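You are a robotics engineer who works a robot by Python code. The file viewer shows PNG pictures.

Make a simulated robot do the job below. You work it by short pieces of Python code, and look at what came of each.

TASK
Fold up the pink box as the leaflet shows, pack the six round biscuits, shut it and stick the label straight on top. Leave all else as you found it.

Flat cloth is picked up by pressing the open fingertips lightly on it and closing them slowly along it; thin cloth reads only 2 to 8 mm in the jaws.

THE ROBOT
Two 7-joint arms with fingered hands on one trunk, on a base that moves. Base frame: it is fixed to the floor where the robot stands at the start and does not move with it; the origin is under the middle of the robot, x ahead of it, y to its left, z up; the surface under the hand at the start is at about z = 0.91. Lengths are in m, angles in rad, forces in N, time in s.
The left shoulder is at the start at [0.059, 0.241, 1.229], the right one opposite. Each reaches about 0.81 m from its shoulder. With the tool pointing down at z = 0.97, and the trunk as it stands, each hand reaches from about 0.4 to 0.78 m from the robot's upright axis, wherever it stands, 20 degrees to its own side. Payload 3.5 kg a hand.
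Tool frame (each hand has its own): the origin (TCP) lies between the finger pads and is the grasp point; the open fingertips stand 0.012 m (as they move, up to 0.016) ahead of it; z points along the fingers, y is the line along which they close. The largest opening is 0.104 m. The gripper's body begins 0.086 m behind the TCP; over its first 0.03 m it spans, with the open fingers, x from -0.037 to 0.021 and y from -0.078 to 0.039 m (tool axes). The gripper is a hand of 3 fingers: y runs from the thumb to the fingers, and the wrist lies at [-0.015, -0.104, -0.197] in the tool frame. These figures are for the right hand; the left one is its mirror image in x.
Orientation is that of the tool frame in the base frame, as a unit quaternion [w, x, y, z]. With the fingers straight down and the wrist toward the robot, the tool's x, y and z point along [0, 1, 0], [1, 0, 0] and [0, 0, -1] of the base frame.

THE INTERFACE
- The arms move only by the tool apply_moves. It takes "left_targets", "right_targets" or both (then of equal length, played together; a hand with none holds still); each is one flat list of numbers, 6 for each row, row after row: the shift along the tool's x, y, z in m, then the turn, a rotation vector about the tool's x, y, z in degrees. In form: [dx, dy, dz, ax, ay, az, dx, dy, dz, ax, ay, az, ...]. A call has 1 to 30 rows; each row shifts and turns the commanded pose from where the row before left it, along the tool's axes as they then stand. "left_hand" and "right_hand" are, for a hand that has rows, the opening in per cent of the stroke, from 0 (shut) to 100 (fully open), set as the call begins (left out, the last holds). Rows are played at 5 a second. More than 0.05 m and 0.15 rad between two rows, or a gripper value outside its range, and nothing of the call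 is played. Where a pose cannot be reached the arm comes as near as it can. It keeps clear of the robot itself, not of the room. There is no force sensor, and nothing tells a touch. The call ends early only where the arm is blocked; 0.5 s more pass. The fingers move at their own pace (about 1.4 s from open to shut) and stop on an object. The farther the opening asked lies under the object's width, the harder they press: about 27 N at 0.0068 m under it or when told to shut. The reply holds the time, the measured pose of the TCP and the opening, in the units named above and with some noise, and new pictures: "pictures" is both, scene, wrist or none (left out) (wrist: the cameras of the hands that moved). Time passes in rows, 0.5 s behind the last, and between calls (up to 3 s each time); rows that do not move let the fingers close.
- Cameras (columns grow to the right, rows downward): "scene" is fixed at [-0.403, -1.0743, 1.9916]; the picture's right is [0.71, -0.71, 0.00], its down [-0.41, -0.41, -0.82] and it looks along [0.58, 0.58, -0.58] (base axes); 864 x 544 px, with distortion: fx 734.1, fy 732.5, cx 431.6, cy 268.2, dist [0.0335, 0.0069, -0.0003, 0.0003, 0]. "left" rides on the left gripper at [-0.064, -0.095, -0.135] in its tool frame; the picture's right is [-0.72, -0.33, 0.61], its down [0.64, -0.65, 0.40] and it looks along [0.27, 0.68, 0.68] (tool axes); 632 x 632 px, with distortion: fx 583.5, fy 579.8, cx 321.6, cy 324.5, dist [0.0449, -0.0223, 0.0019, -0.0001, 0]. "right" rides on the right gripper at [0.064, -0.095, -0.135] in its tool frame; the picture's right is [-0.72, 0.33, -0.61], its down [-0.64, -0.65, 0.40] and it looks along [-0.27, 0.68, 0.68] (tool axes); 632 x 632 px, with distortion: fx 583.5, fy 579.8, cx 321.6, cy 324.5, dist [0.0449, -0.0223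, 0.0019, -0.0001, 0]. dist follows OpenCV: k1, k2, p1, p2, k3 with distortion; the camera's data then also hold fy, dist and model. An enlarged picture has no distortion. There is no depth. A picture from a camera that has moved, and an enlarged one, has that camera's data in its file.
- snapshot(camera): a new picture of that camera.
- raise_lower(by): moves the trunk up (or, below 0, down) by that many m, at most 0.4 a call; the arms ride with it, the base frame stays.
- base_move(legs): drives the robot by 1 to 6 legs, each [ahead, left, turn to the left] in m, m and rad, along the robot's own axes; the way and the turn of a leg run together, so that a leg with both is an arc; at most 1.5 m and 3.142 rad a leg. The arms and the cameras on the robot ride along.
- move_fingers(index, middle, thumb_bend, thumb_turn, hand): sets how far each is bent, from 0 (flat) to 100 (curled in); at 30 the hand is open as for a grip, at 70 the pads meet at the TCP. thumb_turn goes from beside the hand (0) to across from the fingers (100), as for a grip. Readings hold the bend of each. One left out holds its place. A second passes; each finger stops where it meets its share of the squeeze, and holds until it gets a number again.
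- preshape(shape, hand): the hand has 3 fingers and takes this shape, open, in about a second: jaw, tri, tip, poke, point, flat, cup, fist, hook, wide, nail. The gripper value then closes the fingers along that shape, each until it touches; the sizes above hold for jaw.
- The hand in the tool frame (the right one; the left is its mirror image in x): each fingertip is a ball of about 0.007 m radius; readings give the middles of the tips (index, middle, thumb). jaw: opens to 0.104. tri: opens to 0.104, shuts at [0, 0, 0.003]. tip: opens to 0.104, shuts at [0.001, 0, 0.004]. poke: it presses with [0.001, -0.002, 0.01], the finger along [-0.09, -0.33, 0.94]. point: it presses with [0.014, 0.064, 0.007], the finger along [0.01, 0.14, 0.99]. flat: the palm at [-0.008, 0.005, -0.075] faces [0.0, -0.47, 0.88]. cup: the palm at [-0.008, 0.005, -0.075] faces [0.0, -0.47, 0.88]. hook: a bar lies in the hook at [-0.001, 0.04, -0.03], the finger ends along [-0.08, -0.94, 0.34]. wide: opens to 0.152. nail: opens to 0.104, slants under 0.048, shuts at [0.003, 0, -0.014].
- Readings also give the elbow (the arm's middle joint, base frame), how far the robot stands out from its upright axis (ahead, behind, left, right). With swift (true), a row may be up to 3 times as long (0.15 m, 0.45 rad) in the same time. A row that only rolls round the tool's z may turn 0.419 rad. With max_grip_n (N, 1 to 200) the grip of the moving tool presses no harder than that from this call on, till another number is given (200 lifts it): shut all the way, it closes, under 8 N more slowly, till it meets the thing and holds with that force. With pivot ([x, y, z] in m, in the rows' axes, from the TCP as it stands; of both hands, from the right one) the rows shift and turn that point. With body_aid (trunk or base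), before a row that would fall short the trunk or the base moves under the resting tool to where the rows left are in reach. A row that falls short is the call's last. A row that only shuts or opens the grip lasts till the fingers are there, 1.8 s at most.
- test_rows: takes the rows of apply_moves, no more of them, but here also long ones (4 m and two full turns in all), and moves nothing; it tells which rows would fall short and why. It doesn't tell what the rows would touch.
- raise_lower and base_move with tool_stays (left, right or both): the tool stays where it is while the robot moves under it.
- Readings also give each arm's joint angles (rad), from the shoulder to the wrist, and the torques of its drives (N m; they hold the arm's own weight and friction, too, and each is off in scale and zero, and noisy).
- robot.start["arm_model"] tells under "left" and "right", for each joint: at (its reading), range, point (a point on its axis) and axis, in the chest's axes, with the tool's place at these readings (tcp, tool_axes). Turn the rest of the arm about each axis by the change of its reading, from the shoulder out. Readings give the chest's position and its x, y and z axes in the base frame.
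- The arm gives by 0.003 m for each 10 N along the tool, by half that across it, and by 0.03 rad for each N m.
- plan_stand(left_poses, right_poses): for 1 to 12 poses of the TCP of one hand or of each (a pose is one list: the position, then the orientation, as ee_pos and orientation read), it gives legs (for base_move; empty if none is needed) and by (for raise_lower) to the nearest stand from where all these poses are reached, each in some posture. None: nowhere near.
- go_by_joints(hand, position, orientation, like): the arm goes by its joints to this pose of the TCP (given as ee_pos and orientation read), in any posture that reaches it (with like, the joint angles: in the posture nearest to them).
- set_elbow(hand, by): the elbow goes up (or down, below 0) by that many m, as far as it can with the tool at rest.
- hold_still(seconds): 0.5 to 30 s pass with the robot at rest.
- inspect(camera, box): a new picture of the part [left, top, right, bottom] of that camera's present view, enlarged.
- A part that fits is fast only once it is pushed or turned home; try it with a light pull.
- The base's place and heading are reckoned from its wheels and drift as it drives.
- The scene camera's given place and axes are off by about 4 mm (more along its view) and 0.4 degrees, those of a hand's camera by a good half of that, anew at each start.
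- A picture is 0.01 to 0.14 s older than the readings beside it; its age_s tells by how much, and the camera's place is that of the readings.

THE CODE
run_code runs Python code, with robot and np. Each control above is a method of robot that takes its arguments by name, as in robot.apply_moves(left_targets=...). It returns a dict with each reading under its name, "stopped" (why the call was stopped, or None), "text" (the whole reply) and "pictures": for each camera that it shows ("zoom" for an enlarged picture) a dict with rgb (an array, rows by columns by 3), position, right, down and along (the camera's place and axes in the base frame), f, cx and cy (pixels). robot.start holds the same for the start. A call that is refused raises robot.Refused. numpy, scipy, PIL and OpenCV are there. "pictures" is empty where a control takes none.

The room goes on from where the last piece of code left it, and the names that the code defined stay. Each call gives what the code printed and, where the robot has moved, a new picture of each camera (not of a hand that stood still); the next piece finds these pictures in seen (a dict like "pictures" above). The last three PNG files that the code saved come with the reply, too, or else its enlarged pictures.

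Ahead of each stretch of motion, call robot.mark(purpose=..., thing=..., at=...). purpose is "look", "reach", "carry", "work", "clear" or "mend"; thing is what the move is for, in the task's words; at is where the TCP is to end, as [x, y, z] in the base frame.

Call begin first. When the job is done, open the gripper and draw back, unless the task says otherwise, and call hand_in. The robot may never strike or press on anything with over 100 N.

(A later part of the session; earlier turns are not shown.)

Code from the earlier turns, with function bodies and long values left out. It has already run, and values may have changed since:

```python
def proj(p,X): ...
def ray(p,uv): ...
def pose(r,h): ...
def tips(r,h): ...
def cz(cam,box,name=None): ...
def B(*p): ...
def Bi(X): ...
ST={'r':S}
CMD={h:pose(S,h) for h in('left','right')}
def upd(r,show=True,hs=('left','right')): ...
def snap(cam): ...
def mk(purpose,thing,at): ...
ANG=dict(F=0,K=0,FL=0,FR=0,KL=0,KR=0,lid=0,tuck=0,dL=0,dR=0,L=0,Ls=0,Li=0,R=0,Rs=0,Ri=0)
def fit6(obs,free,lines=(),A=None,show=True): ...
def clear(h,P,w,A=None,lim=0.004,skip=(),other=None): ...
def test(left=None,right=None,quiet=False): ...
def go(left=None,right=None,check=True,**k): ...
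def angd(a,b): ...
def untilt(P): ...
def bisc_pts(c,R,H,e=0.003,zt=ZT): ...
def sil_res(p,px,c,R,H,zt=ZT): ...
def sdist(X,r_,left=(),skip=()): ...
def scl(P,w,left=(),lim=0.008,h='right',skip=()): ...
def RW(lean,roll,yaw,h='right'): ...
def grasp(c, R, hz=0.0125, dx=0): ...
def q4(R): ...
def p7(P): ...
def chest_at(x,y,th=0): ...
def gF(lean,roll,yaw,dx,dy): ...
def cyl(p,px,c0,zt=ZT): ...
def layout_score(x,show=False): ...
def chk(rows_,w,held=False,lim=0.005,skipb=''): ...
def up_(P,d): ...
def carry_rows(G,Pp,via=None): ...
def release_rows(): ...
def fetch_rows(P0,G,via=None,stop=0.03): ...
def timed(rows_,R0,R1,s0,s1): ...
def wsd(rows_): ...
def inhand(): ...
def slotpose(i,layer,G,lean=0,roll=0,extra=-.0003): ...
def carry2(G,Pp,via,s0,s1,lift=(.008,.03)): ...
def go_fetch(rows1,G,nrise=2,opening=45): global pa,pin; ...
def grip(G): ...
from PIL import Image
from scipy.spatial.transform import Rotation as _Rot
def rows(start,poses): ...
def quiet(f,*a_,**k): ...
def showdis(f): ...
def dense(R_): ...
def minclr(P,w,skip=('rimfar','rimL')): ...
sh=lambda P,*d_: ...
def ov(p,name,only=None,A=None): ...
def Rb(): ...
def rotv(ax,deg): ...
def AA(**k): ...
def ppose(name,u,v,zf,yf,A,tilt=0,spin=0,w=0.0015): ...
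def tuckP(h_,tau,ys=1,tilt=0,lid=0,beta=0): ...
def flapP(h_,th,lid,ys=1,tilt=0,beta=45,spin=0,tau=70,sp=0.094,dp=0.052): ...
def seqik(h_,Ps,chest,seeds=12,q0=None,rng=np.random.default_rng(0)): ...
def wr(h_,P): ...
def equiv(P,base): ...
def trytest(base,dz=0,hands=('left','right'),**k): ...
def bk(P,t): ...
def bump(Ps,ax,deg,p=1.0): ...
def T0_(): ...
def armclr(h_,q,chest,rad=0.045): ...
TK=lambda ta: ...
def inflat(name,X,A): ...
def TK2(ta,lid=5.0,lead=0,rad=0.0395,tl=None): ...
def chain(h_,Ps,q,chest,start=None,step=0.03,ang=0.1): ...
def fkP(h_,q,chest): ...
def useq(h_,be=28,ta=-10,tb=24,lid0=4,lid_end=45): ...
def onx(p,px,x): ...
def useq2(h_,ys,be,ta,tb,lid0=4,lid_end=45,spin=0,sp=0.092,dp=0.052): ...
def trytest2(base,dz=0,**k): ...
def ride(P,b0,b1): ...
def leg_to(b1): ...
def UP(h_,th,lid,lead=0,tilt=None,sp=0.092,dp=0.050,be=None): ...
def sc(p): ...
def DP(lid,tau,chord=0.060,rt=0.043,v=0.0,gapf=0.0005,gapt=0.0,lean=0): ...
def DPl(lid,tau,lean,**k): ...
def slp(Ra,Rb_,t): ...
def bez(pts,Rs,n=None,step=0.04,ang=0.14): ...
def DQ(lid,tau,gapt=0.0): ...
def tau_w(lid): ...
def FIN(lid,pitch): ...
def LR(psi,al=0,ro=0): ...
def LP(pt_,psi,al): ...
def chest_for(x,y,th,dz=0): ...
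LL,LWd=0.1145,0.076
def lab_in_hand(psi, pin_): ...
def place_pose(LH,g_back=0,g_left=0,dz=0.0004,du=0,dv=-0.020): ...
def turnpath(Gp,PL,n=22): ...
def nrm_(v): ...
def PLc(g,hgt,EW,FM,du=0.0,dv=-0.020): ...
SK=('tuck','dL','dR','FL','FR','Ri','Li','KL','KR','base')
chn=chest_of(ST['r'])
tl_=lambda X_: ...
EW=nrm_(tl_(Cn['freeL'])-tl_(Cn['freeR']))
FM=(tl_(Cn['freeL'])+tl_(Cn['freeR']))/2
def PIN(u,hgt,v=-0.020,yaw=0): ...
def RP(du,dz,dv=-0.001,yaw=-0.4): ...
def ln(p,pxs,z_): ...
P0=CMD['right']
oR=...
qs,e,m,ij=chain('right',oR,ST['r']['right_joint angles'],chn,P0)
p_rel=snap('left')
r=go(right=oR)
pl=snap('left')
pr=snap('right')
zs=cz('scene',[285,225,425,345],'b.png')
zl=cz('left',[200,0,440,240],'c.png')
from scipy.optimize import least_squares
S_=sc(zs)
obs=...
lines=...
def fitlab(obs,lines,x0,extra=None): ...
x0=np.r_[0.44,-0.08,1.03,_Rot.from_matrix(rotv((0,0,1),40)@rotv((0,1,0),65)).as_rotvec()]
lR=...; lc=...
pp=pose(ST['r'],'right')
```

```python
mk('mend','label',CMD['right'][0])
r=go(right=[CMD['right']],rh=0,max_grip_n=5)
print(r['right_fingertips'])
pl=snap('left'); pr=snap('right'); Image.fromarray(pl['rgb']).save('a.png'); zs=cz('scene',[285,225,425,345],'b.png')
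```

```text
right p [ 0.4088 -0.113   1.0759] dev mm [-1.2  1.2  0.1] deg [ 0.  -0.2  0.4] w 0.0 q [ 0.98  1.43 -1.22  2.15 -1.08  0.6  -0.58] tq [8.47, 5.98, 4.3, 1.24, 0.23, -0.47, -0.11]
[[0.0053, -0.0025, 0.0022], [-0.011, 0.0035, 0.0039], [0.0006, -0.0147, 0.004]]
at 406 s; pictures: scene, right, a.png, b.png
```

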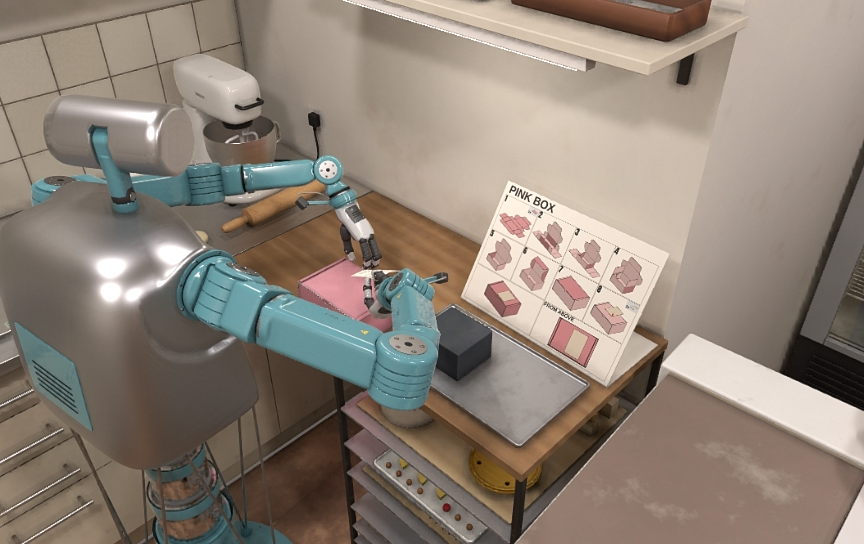

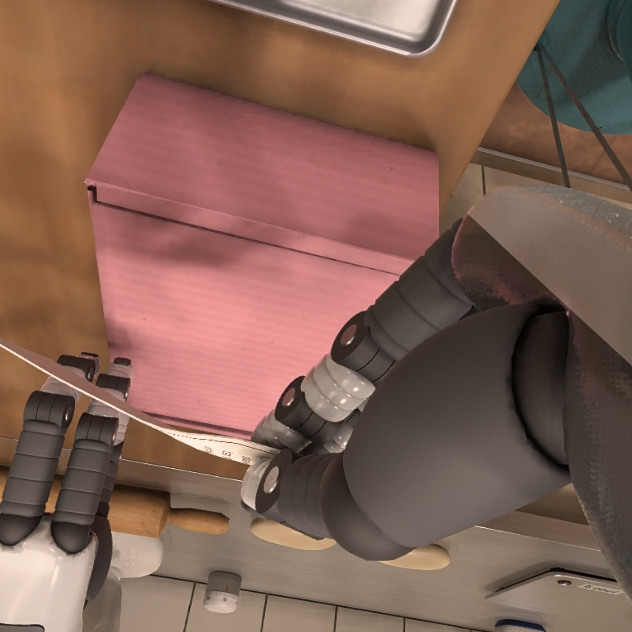

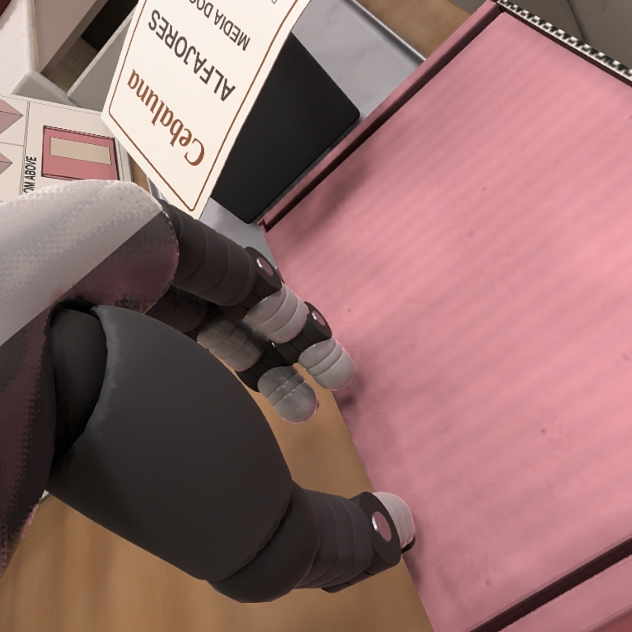

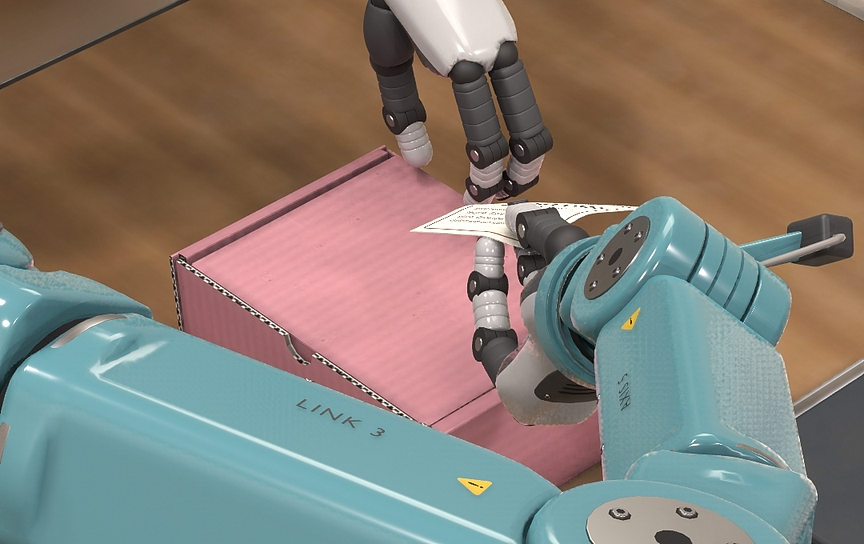

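```python
zl=cz('left',[80,0,320,240],'a.png'); zr=cz('right',[0,300,300,530],'b.png'); zs=cz('scene',[340,255,400,295],'c.png')
```

```text
at 406 s; pictures: a.png, b.png, c.png
```

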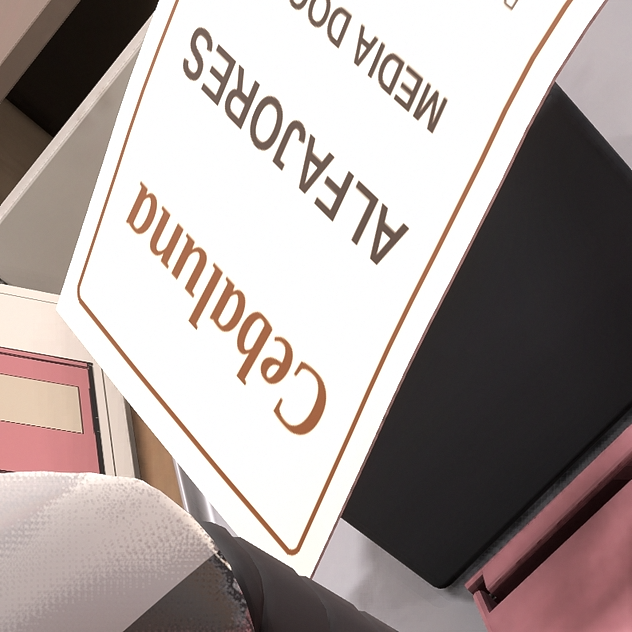

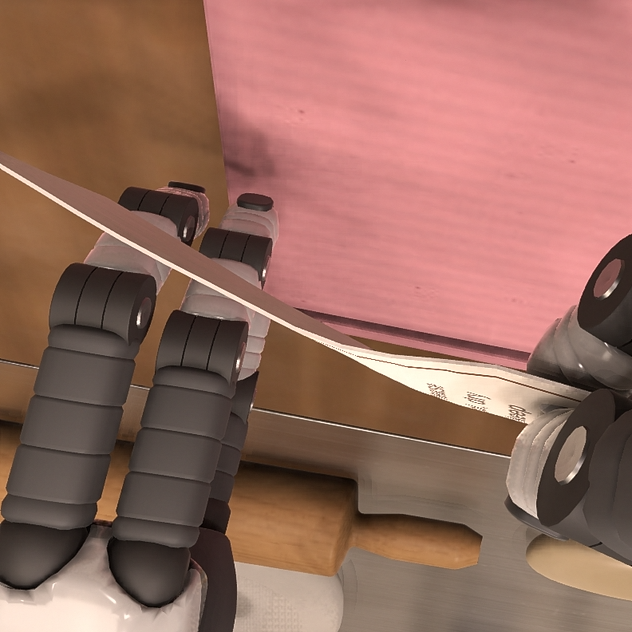

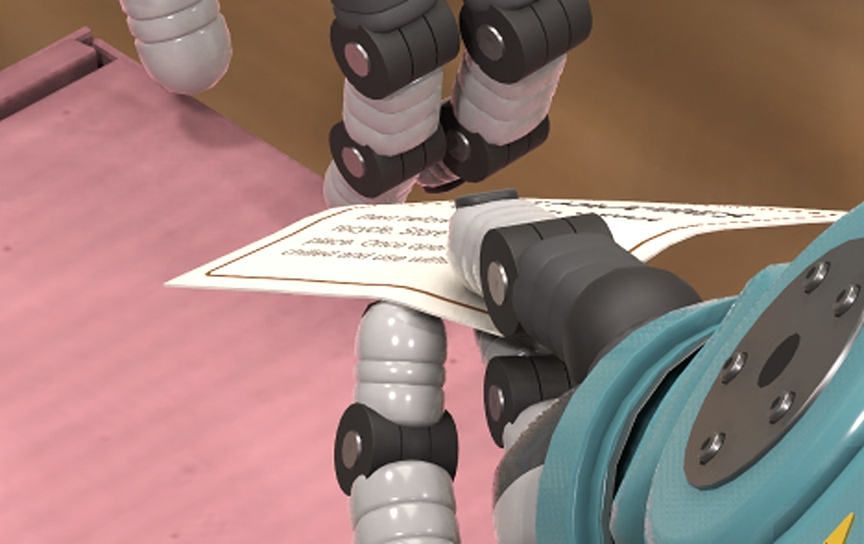

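```python
import inspect as _insp
pl=snap('left'); pr=snap('right'); ps=snap('scene')
from PIL import Image
Image.fromarray(pl['rgb']).resize((948,948)).save('pl.png'); Image.fromarray(pr['rgb']).resize((948,948)).save('pr.png'); Image.fromarray(ps['rgb']).resize((1296,816)).save('ps.png')
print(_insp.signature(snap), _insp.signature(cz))
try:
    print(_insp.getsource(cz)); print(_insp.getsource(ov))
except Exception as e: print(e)
print(ST['r'].keys())
```

```text
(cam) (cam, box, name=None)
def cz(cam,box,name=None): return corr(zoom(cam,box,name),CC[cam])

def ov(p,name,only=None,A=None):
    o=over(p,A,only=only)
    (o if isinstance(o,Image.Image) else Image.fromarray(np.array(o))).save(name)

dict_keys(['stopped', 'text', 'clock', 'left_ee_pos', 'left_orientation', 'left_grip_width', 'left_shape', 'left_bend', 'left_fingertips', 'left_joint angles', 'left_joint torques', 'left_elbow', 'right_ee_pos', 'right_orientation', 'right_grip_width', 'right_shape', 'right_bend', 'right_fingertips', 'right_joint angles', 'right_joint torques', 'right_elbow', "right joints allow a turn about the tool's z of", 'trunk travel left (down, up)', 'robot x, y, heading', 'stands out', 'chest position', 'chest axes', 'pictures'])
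at 406 s; pictures: pl.png, pr.png, ps.png
```

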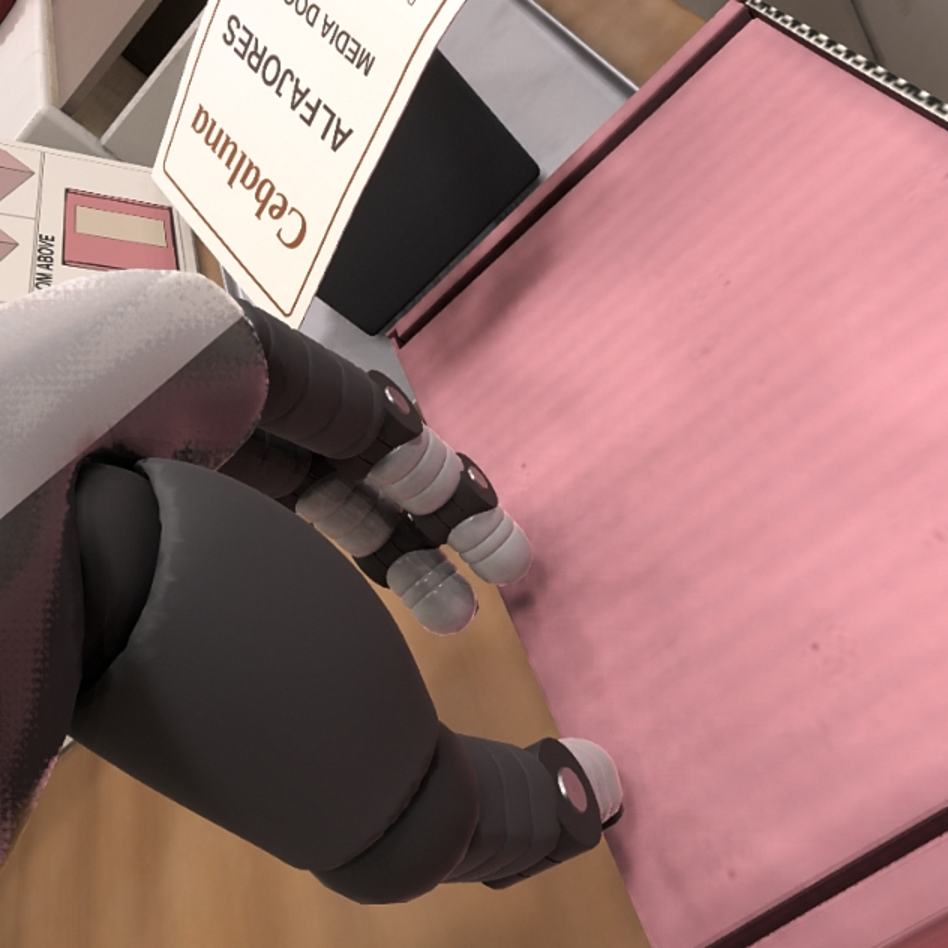

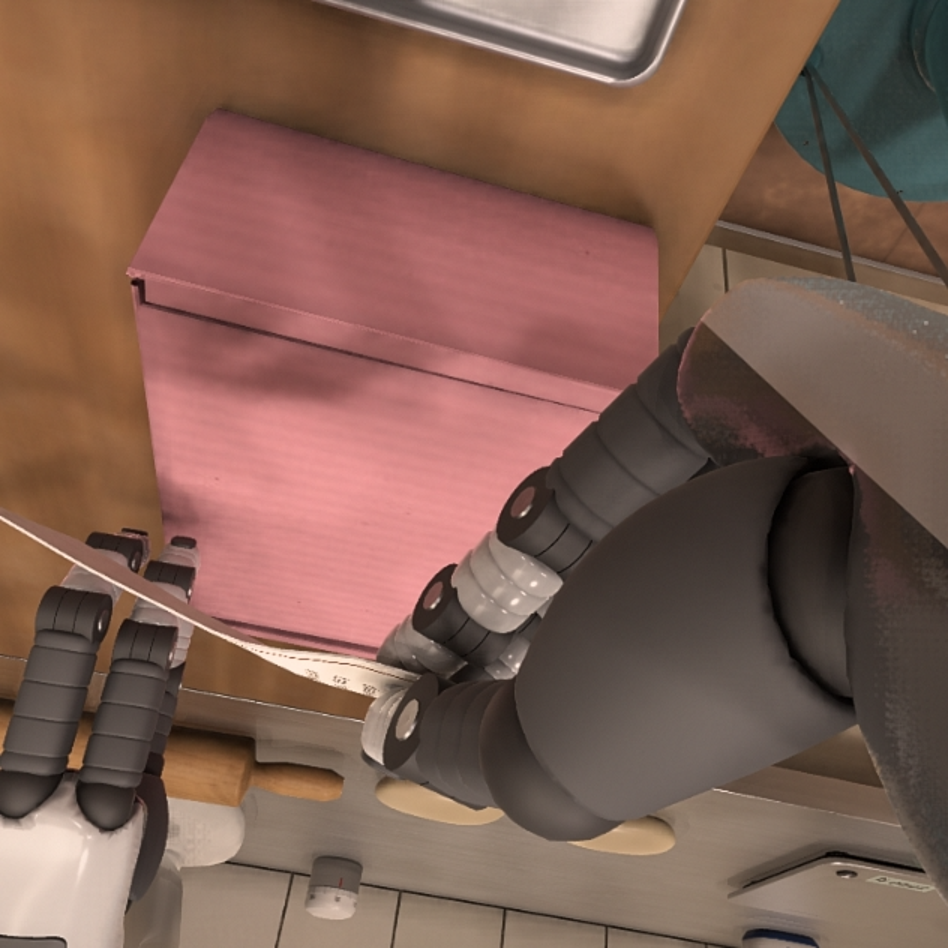

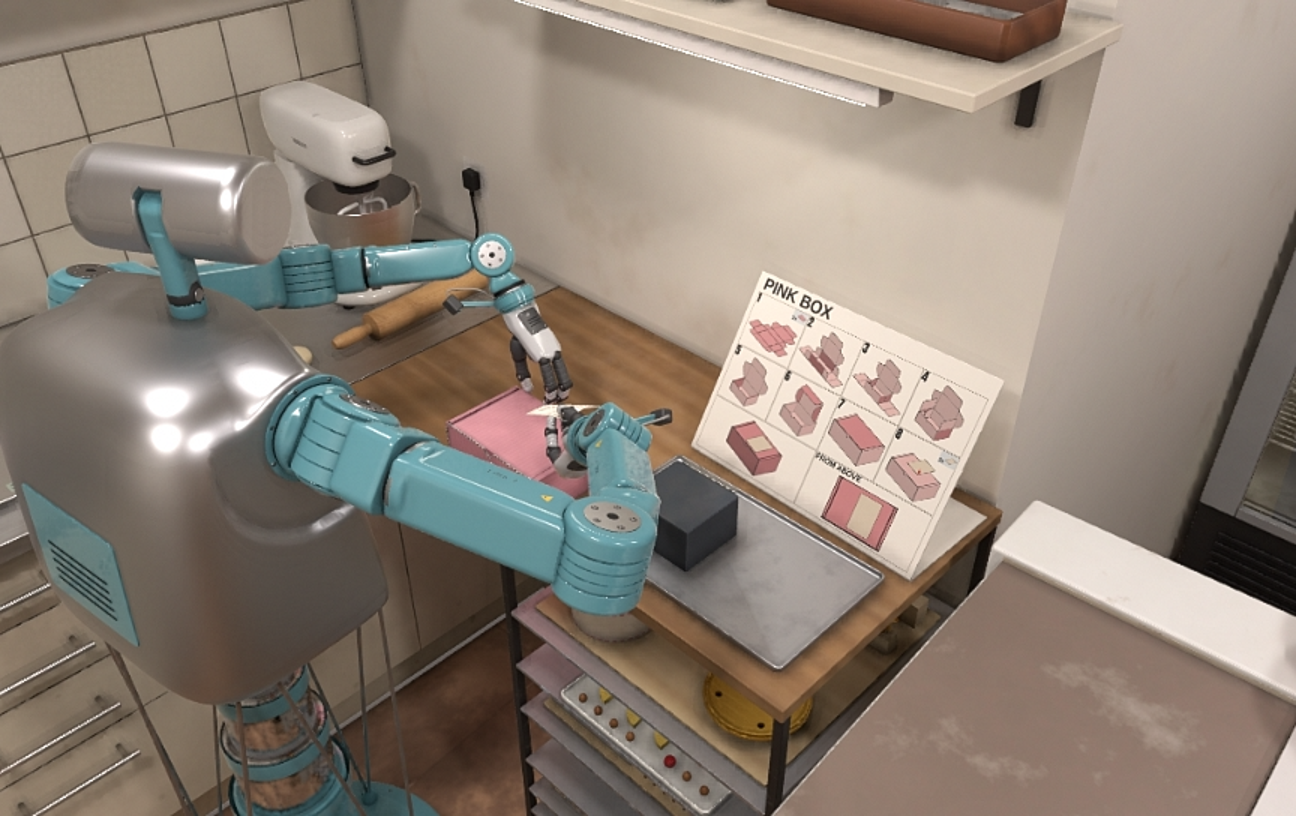

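```python
z1=cz('scene',[535,305,615,375],'z1.png'); z2=cz('left',[0,70,150,200],'z2.png'); z3=cz('scene',[335,245,415,325],'z3.png')
```

```text
at 406 s; pictures: z1.png, z2.png, z3.png
```

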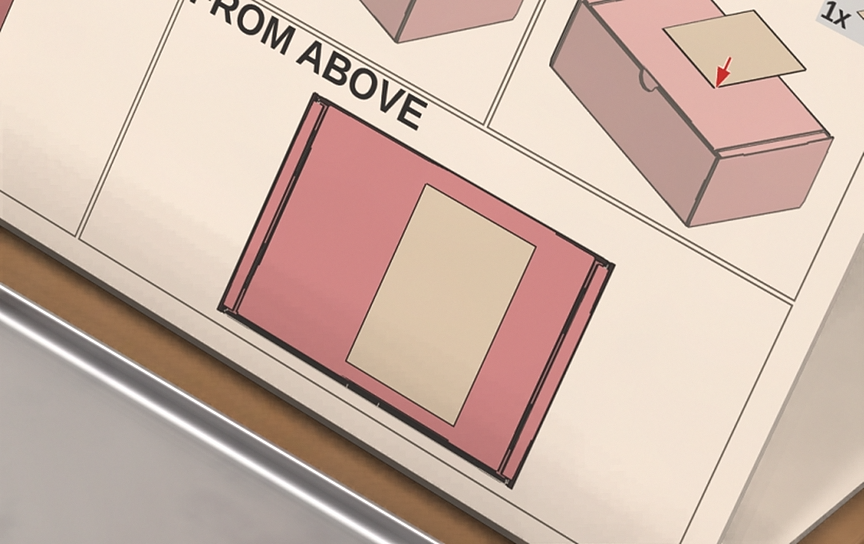

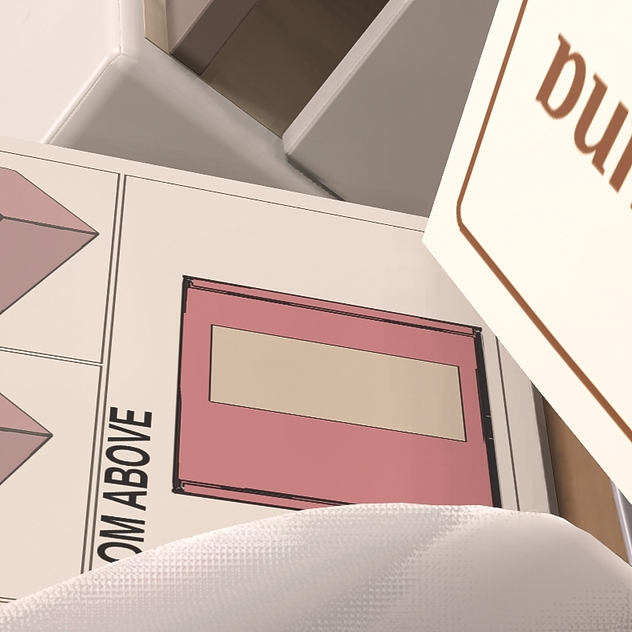

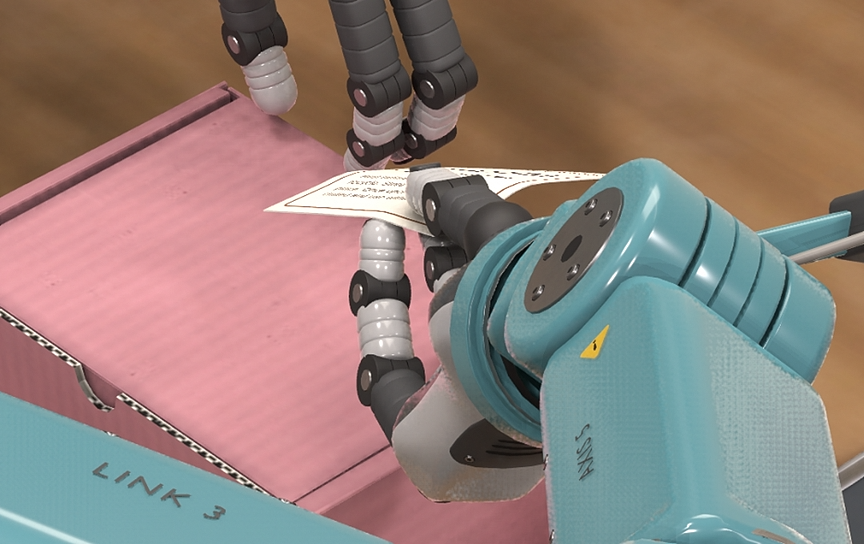

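```python
zl=cz('left',[85,0,325,240],'zl.png'); zr=cz('right',[0,260,300,560],'zr.png'); zs=cz('scene',[350,250,400,282],'zs.png')
```

```text
at 406 s; pictures: zl.png, zr.png, zs.png
```

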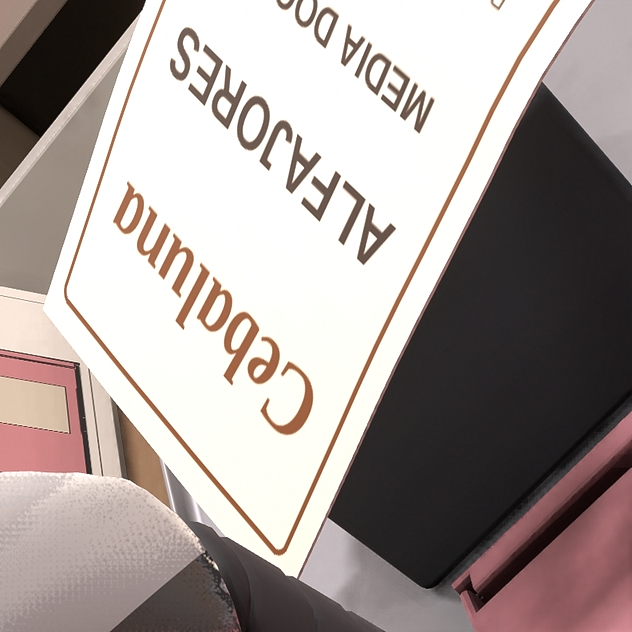

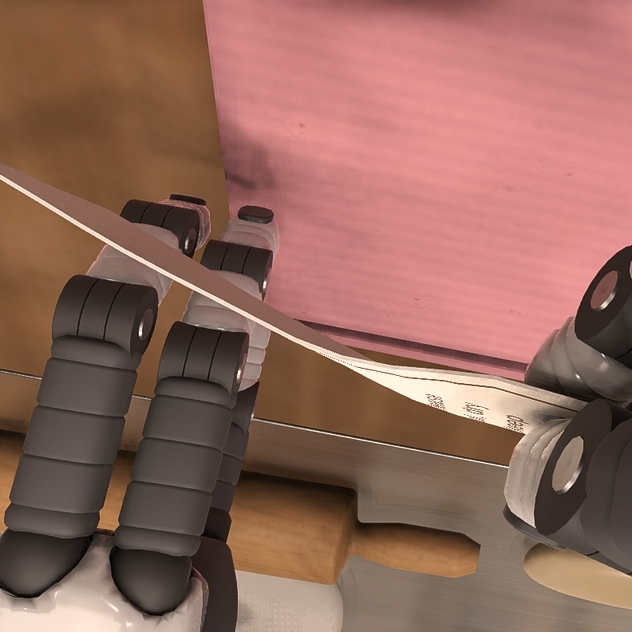

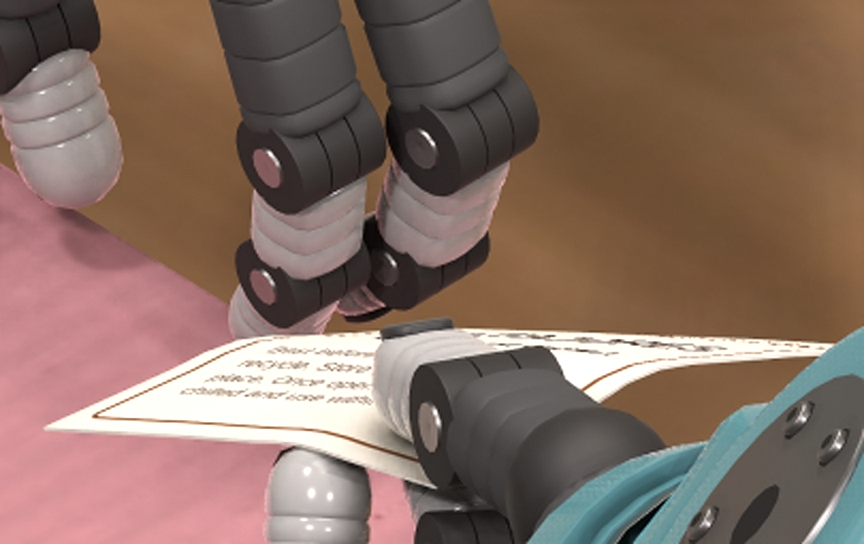

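```python
PR=pose(ST['r'],'right'); print(PR)
def pl_d(p,V,px):
    # signed distance (mm) of pixel ray from polyline V
    o,d=ray(p,px); best=None
    for X,Y in zip(V[:-1],V[1:]):
        e=Y-X; M=np.eye(3)-np.outer(d,d); a_=M@(X-o); b_=M@e; t=np.clip(-(a_@b_)/(b_@b_+1e-12),0,1); v=a_+t*b_
        s=np.linalg.norm(v)*np.sign(np.cross(b_,v)@d)
        if best is None or abs(s)<abs(best): best=s
    return best*1000
def edge_(V,k): return {'R':V[:,0],'L':V[:,2],'F':V[0],'K':V[3]}[k]
def fitmesh(V0,obs,lines,extra=None,ws=0.15):
    cl=LL/3; cw=LWd/2; dg=np.hypot(cl,cw)
    def f(x):
        V=x.reshape(4,3,3); out=[]
        for p,(i,j),px in obs:
            o,d=ray(p,px); e=V[i,j]-o; out+=list((e-d*(e@d))*1000)
        for p,k,px in lines: out.append(pl_d(p,edge_(V,k),px))
        n_=len(out)
        out+=list(((np.linalg.norm(V[1:]-V[:-1],axis=2)-cl)*3000).ravel())+list(((np.linalg.norm(V[:,1:]-V[:,:-1],axis=2)-cw)*3000).ravel())
        out+=list(((np.linalg.norm(V[1:,1:]-V[:-1,:-1],axis=2)-dg)*1500).ravel())+list(((np.linalg.norm(V[1:,:-1]-V[:-1,1:],axis=2)-dg)*1500).ravel())
        out+=list(((V[2:]+V[:-2]-2*V[1:-1])*1000*ws).ravel())+list(((V[:,2]+V[:,0]-2*V[:,1])*1000*ws).ravel())
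        out+=list(((V[1:,1:]+V[:-1,:-1]-V[1:,:-1]-V[:-1,1:])*1000*ws).ravel())
        if extra: out+=list(extra(V))
        f.n=n_
        return np.array(out)
    s_=least_squares(f,V0.ravel()); print('res',np.round(s_.fun[:f.n],1)); return s_.x.reshape(4,3,3)
el=nrm_(np.cross([0,1.,0],EW)); el*=np.sign(el@FM)
V0=np.array([[PR[0]+PR[1]@(FM-el*LL*(3-i)/3+EW*LWd/2*(j-1)) for j in range(3)] for i in range(4)])
zs_=sc(zs)
obs=[(zl,(3,0),(42,310)),(zl,(3,2),(298,581)),(zs_,(0,2),(45,430))]
lines=[(zl,'L',(350,468)),(zl,'L',(400,360)),(zl,'L',(500,165)),(zl,'L',(590,2)),(zl,'R',(95,150)),(zl,'R',(142,2)),
 (zr,'R',(2,180)),(zr,'R',(200,291)),(zr,'R',(470,373)),(zr,'L',(2,164)),(zr,'L',(420,402)),(zr,'L',(515,431)),
 (zs_,'F',(200,436)),(zs_,'F',(420,482)),(zs_,'L',(150,380)),(zs_,'L',(240,338)),(zs_,'R',(620,392)),(zs_,'R',(780,359))]
V=fitmesh(V0,obs,lines)
print(np.round(Bi(V.reshape(-1,3)).reshape(4,3,3),4))
Vt=(V-PR[0])@PR[1]; print(np.round(Vt,4)); print('old',np.round((V0-PR[0])@PR[1],4))
from PIL import ImageDraw
def drawV(p,V,name):
    im=Image.fromarray(p['rgb']).copy(); d=ImageDraw.Draw(im); U=proj(p,V.reshape(-1,3)).reshape(4,3,2)
    for i in range(4): d.line([tuple(x) for x in U[i]],fill=(0,160,255))
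    for j in range(3): d.line([tuple(x) for x in U[:,j]],fill=(0,200,0))
    im.save(name)
drawV(zl,V,'a.png'); drawV(zr,V,'b.png'); drawV(zs_,V,'c.png')
```

```text
(array([ 0.4088, -0.113 ,  1.0759]), array([[ 0.8695, -0.2549,  0.4231],
       [-0.4046,  0.1238,  0.9061],
       [-0.2833, -0.959 ,  0.0046]]))
res [-0.6 -0.7  1.6  8.6  1.7  2.7  2.7 -0.7  1.6  1.5  0.8  2.2 -0.8  1.9 -0.3  2.5  2.4 -0.1 11.4  2.1  2.1 -0.  -1.2 -0.3  0.3 -0.2 -2.5]
[[[-0.03   -0.1254  0.1782]
  [-0.0308 -0.0891  0.1668]
  [-0.0319 -0.0533  0.1537]]

 [[ 0.0079 -0.1258  0.1746]
  [ 0.007  -0.0898  0.1622]
  [ 0.0063 -0.0538  0.1498]]

 [[ 0.0454 -0.1274  0.1676]
  [ 0.0438 -0.0925  0.1526]
  [ 0.0412 -0.0591  0.1345]]

 [[ 0.0807 -0.132   0.1536]
  [ 0.0805 -0.0958  0.1426]
  [ 0.0779 -0.0633  0.1237]]]
[[[-0.0047 -0.0109 -0.0139]
  [-0.0165  0.0046  0.0188]
  [-0.0278  0.0217  0.0509]]

 [[ 0.0296 -0.0172  0.0014]
  [ 0.0181 -0.0008  0.0337]
  [ 0.0069  0.0156  0.0662]]

 [[ 0.065  -0.0203  0.0152]
  [ 0.0541 -0.0014  0.0463]
  [ 0.0439  0.0207  0.0756]]

 [[ 0.1016 -0.0165  0.0255]
  [ 0.0903 -0.0016  0.0583]
  [ 0.0807  0.0211  0.0868]]]
old [[[-0.0059  0.0144 -0.019 ]
  [-0.0218  0.0192  0.0151]
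  [-0.0377  0.0241  0.0493]]

 [[ 0.0287  0.0144 -0.003 ]
  [ 0.0128  0.0192  0.0312]
  [-0.0031  0.0241  0.0654]]

 [[ 0.0633  0.0144  0.0131]
  [ 0.0474  0.0192  0.0473]
  [ 0.0316  0.0241  0.0815]]

 [[ 0.0979  0.0144  0.0292]
  [ 0.0821  0.0192  0.0634]
  [ 0.0662  0.0241  0.0976]]]
at 406 s; pictures: a.png, b.png, c.png
```

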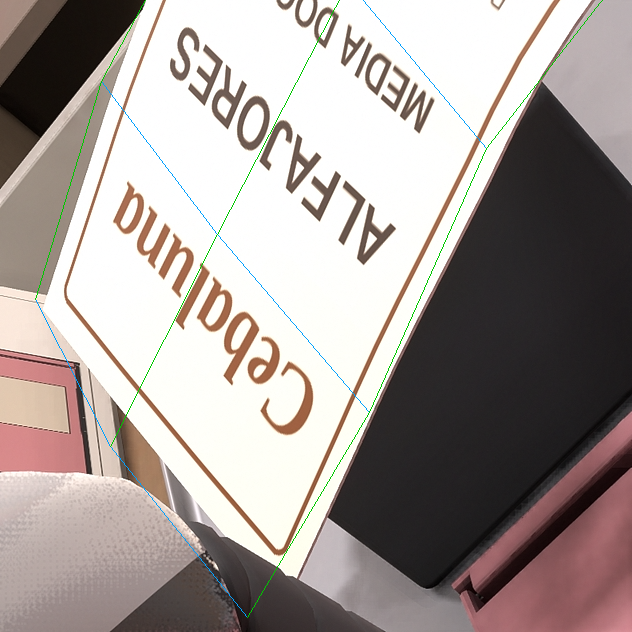

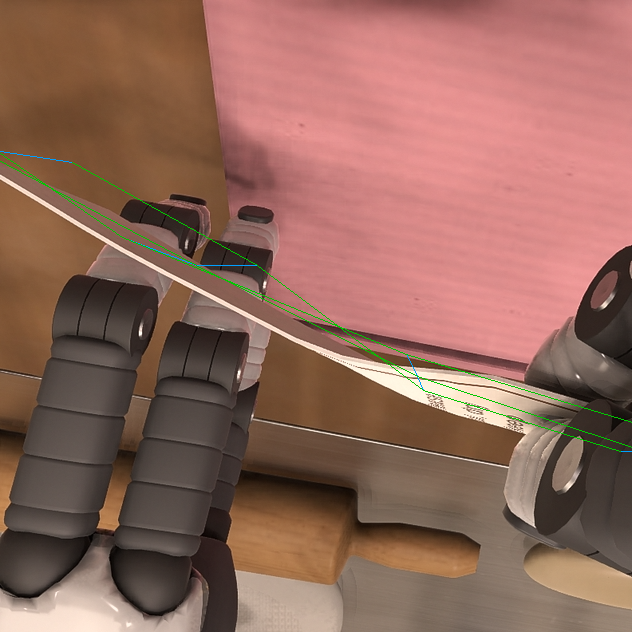

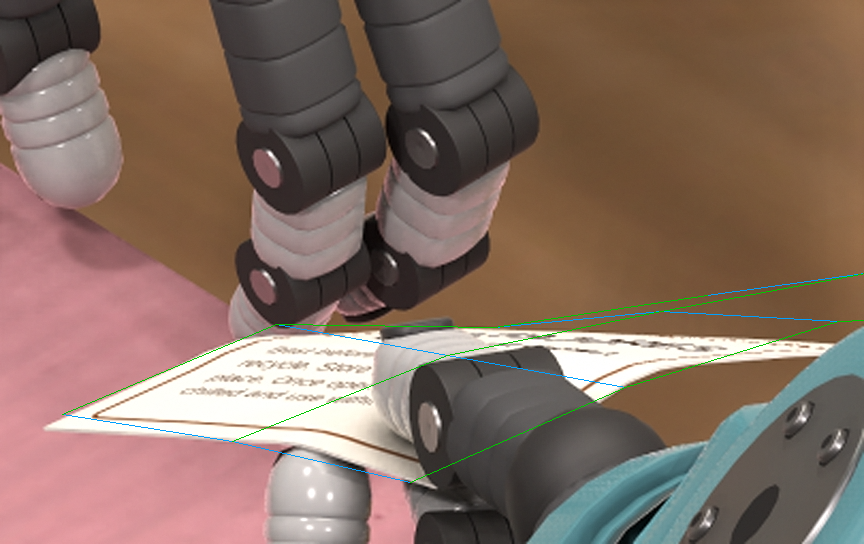

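```python
def pl_d(p,V,px):
    o,d=ray(p,px); best=None
    for X,Y in zip(V[:-1],V[1:]):
        e=Y-X; M=np.eye(3)-np.outer(d,d); a_=M@(X-o); b_=M@e; t=np.clip(-(a_@b_)/(b_@b_+1e-12),0,1); v=np.linalg.norm(a_+t*b_)
        s=a_@nrm_(np.cross(d,b_))
        if best is None or v<best[0]: best=(v,s)
    return best[1]*1000
def V3(x):
    c=x[:3]; R=_Rot.from_rotvec(x[3:6]).as_matrix(); cl=LL/3
    # c: middle of free edge; R: frame of the free segment
    Ms=[c]; ds=[R[:,0], (R@rotv((0,1,0),-x[6]))[:,0], (R@rotv((0,1,0),-x[6]-x[7]))[:,0]]
    for d in ds: Ms.append(Ms[-1]-d*cl)
    Ms=Ms[::-1]
    return np.array([[M+R[:,1]*LWd/2*(j-1) for j in range(3)] for M in Ms])
def fit3(x0,obs,lines,wh=0.02):
    def f(x):
        V=V3(x); out=[]
        for p,(i,j),px in obs:
            o,d=ray(p,px); e=V[i,j]-o; out+=list((e-d*(e@d))*1000)
        for p,k,px in lines: out.append(pl_d(p,edge_(V,k),px))
        return np.r_[out,x[6]*wh,x[7]*wh]
    s_=least_squares(f,x0,x_scale=[.001]*3+[.01]*3+[1,1]); print('res',np.round(s_.fun,1),'hinges',np.round(s_.x[6:],1)); return s_.x
x0=np.r_[V[3,1]+[0,0,0.015],_Rot.from_matrix(rotv((1,0,0),-20)).as_rotvec(),0,0]
lines2=[l for l in lines if not(l[0] is zs_ and l[1]=='F' and l[2][0]>300)]
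x3=fit3(x0,obs,lines2); V=V3(x3)
print(np.round(Bi(V.reshape(-1,3)).reshape(4,3,3),4))
Vt=(V-PR[0])@PR[1]; print(np.round(Vt,4))
drawV(zl,V,'a.png'); drawV(zr,V,'b.png'); drawV(zs_,V,'c.png')
```

```text
res [ 0.9  0.6 -1.2  1.4  0.3  0.4 -2.3  2.   0.2  1.1  1.5  1.9  2.5 -0.5 -1.2  1.2  2.1 -1.8 -0.   3.3  1.4 -0.9  0.   1.2 -0.8 -3.5  0.1  0.1] hinges [4.5 2.6]
[[[-0.0306 -0.1315  0.1852]
  [-0.0376 -0.0961  0.1733]
  [-0.0445 -0.0607  0.1613]]

 [[ 0.0063 -0.1271  0.1767]
  [-0.0006 -0.0918  0.1647]
  [-0.0076 -0.0564  0.1527]]

 [[ 0.0429 -0.1234  0.1665]
  [ 0.036  -0.088   0.1546]
  [ 0.029  -0.0526  0.1426]]

 [[ 0.0788 -0.1207  0.1537]
  [ 0.0718 -0.0853  0.1418]
  [ 0.0649 -0.0499  0.1298]]]
[[[-0.0049 -0.0183 -0.0197]
  [-0.0215 -0.0008  0.0097]
  [-0.0381  0.0168  0.0391]]

 [[ 0.0281 -0.019  -0.0006]
  [ 0.0115 -0.0015  0.0288]
  [-0.005   0.016   0.0582]]

 [[ 0.0615 -0.0183  0.0178]
  [ 0.045  -0.0007  0.0472]
  [ 0.0284  0.0168  0.0766]]

 [[ 0.0955 -0.0148  0.035 ]
  [ 0.0789  0.0027  0.0643]
  [ 0.0623  0.0202  0.0937]]]
at 406 s; pictures: a.png, b.png, c.png
```

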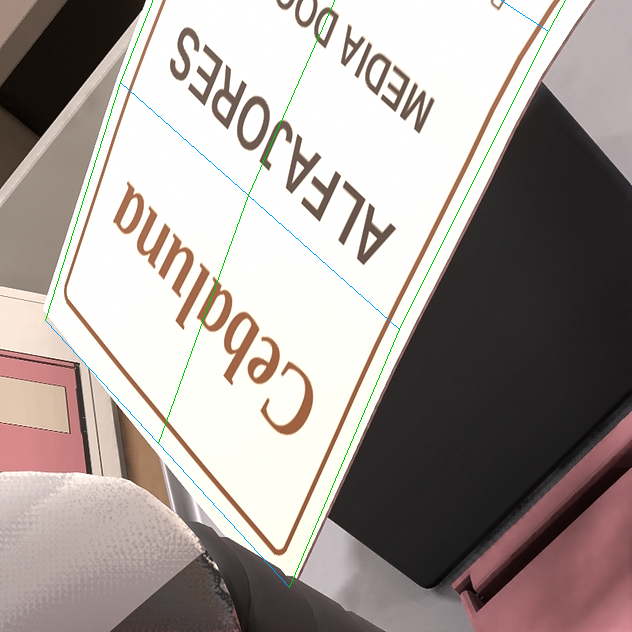

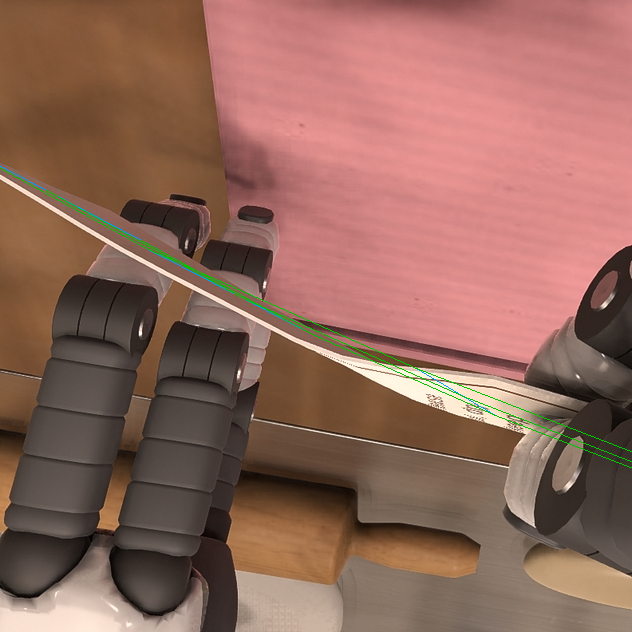

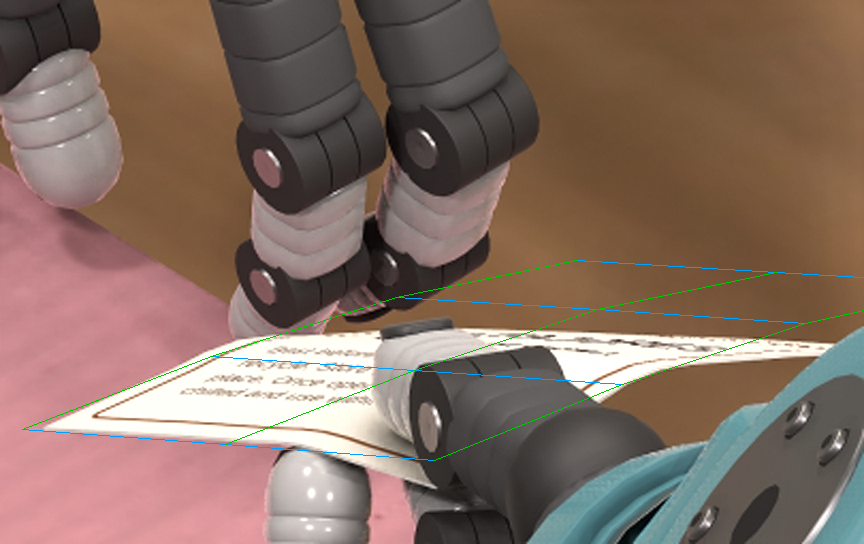

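```python
lines3=lines2+[(zs_,'L',(380,329)),(zs_,'L',(480,329))]
x0=x3.copy(); x0[6]=5; x0[7]=20
x3=fit3(x0,obs,lines3); V=V3(x3)
print(np.round(Bi(V.reshape(-1,3)).reshape(4,3,3),4))
Vm=fitmesh(V,obs,lines3+[(zs_,'F',(420,482))],ws=0.08)
print(np.round(Bi(Vm.reshape(-1,3)).reshape(4,3,3),4))
Vt=(Vm-PR[0])@PR[1]; print(np.round(Vt,4))
drawV(zl,Vm,'a.png'); drawV(zr,Vm,'b.png'); drawV(zs_,Vm,'c.png')
```

```text
res [ 0.6  0.2 -0.1  1.9  0.3  0.7 -1.3  0.9 -0.1  0.6  0.3  1.8  2.9 -0.8 -1.2  2.2  3.1 -3.3  0.7  4.3  1.5 -0.7  0.5  1.7 -2.1 -2.  -0.4 -3.6 -0.1  0.2] hinges [-3.2  9.3]
[[[-0.0302 -0.1312  0.1859]
  [-0.0365 -0.096   0.173 ]
  [-0.0428 -0.0608  0.1601]]

 [[ 0.007  -0.1273  0.1784]
  [ 0.0007 -0.0921  0.1655]
  [-0.0056 -0.0569  0.1526]]

 [[ 0.0428 -0.1257  0.1654]
  [ 0.0365 -0.0905  0.1525]
  [ 0.0302 -0.0553  0.1395]]

 [[ 0.0792 -0.1233  0.1542]
  [ 0.0729 -0.0881  0.1413]
  [ 0.0666 -0.0529  0.1283]]]
res [ 0.1 -0.2  0.6  2.3  0.5  0.6 -1.4  0.5 -0.6 -0.2 -1.1  1.9  2.5  0.7 -0.8  1.2  2.2 -0.4  0.9  3.2  0.4 -0.  -0.5 -0.5  0.1 -3.1  0.8 -1.3 -0. ]
[[[-0.032  -0.1298  0.1815]
  [-0.0361 -0.0931  0.1724]
  [-0.0409 -0.0586  0.1573]]

 [[ 0.0056 -0.1271  0.1755]
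  [ 0.0015 -0.0904  0.1663]
  [-0.0033 -0.0547  0.1534]]

 [[ 0.0429 -0.1251  0.1674]
  [ 0.0378 -0.0896  0.1546]
  [ 0.031  -0.0566  0.1371]]

 [[ 0.0789 -0.1242  0.1548]
  [ 0.0739 -0.0887  0.1422]
  [ 0.0676 -0.0543  0.1273]]]
[[[-0.0057 -0.0142 -0.0187]
  [-0.0211  0.      0.013 ]
  [-0.0346  0.0199  0.0424]]

 [[ 0.0278 -0.0177 -0.0008]
  [ 0.0124 -0.0034  0.0309]
  [-0.0021  0.0144  0.0614]]

 [[ 0.0619 -0.0193  0.0163]
  [ 0.0472 -0.0014  0.0465]
  [ 0.0333  0.0211  0.0737]]

 [[ 0.0967 -0.0163  0.0319]
  [ 0.0819  0.0013  0.0621]
  [ 0.0671  0.0213  0.0908]]]
at 406 s; pictures: a.png, b.png, c.png
```

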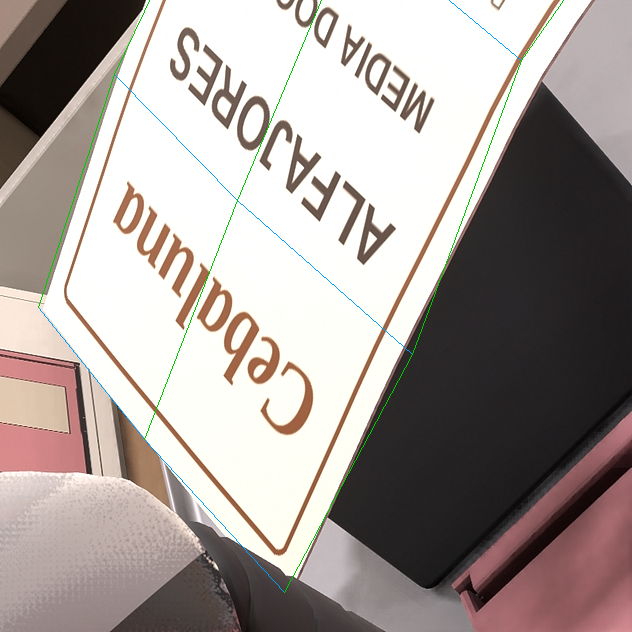

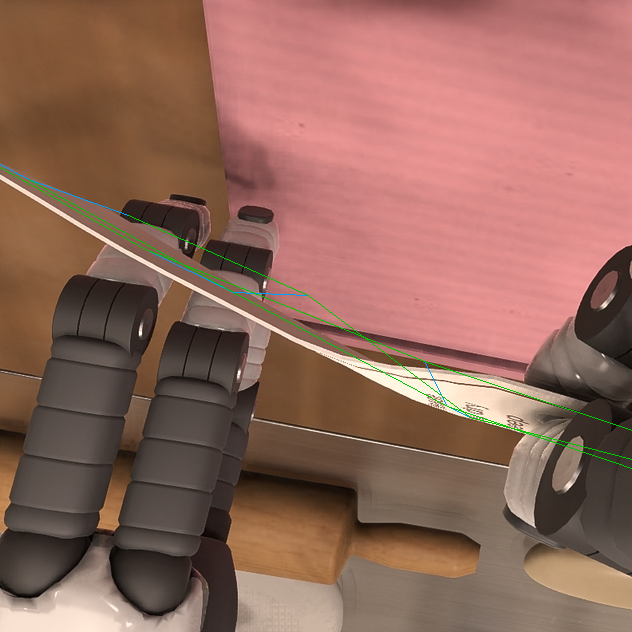

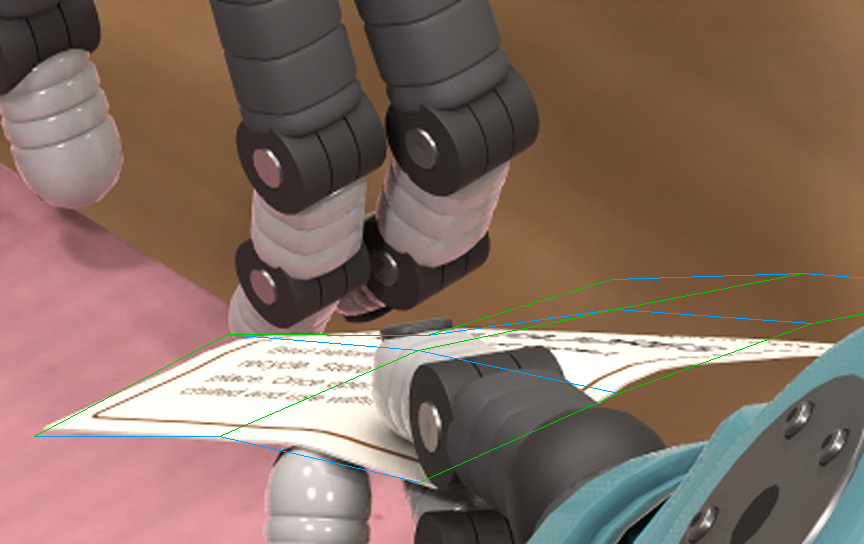

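```python
def sil(V):
    U=proj(zs_,V.reshape(-1,3)); return np.maximum(0,329+np.maximum(U[:,0]-480,0)*0.04-U[:,1])*0.12
best=[]
import io,contextlib
for k,(h1,h2,ro) in enumerate([(5,25,-20),(10,20,-10),(0,35,-15),(20,10,-25)]):
    R_=rotv((1,0,0),ro)@rotv((0,1,0),h1+h2+5)
    x0=np.r_[B(0.066,-0.085,0.12),_Rot.from_matrix(R_).as_rotvec(),h1,h2]
    def f(x):
        V=V3(x); out=[]
        for p,(i,j),px in obs:
            o,d=ray(p,px); e=V[i,j]-o; out+=list((e-d*(e@d))*1000)
        for p,k,px in lines2: out.append(pl_d(p,edge_(V,k),px))
        return np.r_[out,sil(V)]
    s_=least_squares(f,x0,x_scale=[.001]*3+[.01]*3+[1,1]); print(round(s_.cost,1),np.round(s_.fun[:26],1),np.round(s_.x[6:],1)); best.append((s_.cost,s_.x))
x3=min(best,key=lambda t:t[0])[1]; V=V3(x3)
print(np.round(Bi(V.reshape(-1,3)).reshape(4,3,3),4))
Vm=fitmesh(V,obs,lines2+[(zs_,'F',(420,482))],extra=sil,ws=0.08)
print(np.round(Bi(Vm.reshape(-1,3)).reshape(4,3,3),4))
drawV(zl,Vm,'a.png'); drawV(zr,Vm,'b.png'); drawV(zs_,Vm,'c.png')
```

```text
97.5 [-1.6 -0.1 -1.4  1.3  0.4  0.1 -1.1  0.9  0.   0.6  0.9  2.2  2.9 -1.4 -1.3  4.2  3.6 -3.1  5.3  4.1  1.5 -0.8  0.4  1.5 -1.9 -1.4] [ 0.3 10.1]
97.5 [-1.6 -0.1 -1.4  1.3  0.4  0.1 -1.1  0.9  0.   0.6  0.9  2.2  2.9 -1.4 -1.3  4.2  3.6 -3.1  5.3  4.1  1.5 -0.8  0.4  1.5 -1.9 -1.4] [ 0.3 10.1]
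97.5 [-1.6 -0.1 -1.4  1.3  0.4  0.1 -1.1  0.9  0.   0.6  0.9  2.2  2.9 -1.4 -1.3  4.2  3.6 -3.1  5.3  4.1  1.5 -0.8  0.4  1.5 -1.9 -1.4] [ 0.3 10.1]
97.5 [-1.6 -0.1 -1.4  1.3  0.4  0.1 -1.1  0.9  0.   0.6  0.9  2.2  2.9 -1.4 -1.3  4.2  3.6 -3.1  5.3  4.1  1.5 -0.8  0.4  1.5 -1.9 -1.4] [ 0.3 10.1]
[[[-0.0311 -0.1307  0.1854]
  [-0.0365 -0.0954  0.1725]
  [-0.042  -0.0601  0.1595]]

 [[ 0.0063 -0.1275  0.1784]
  [ 0.0009 -0.0922  0.1655]
  [-0.0046 -0.0569  0.1525]]

 [[ 0.0421 -0.1268  0.1654]
  [ 0.0367 -0.0915  0.1524]
  [ 0.0313 -0.0562  0.1395]]

 [[ 0.0779 -0.1262  0.1522]
  [ 0.0725 -0.0909  0.1392]
  [ 0.0671 -0.0555  0.1262]]]
res [-2.2 -0.5 -0.7  1.6  0.1  0.9 -0.1 -0.1 -0.3 -0.9 -2.6  2.3  2.6  0.5 -0.1  3.5  2.6 -0.6  2.9  3.4  0.6 -0.1 -0.2 -0.7  0.2 -2.2 -0. ]
[[[-0.0322 -0.1293  0.1815]
  [-0.0351 -0.0927  0.1715]
  [-0.0387 -0.058   0.1564]]

 [[ 0.0056 -0.1279  0.1762]
  [ 0.0026 -0.0911  0.1667]
  [-0.0008 -0.0554  0.1533]]

 [[ 0.0429 -0.1273  0.1676]
  [ 0.0378 -0.0931  0.152 ]
  [ 0.0312 -0.0607  0.1334]]

 [[ 0.078  -0.1287  0.1522]
  [ 0.072  -0.0952  0.1352]
  [ 0.0683 -0.0585  0.1256]]]
at 406 s; pictures: a.png, b.png, c.png
```

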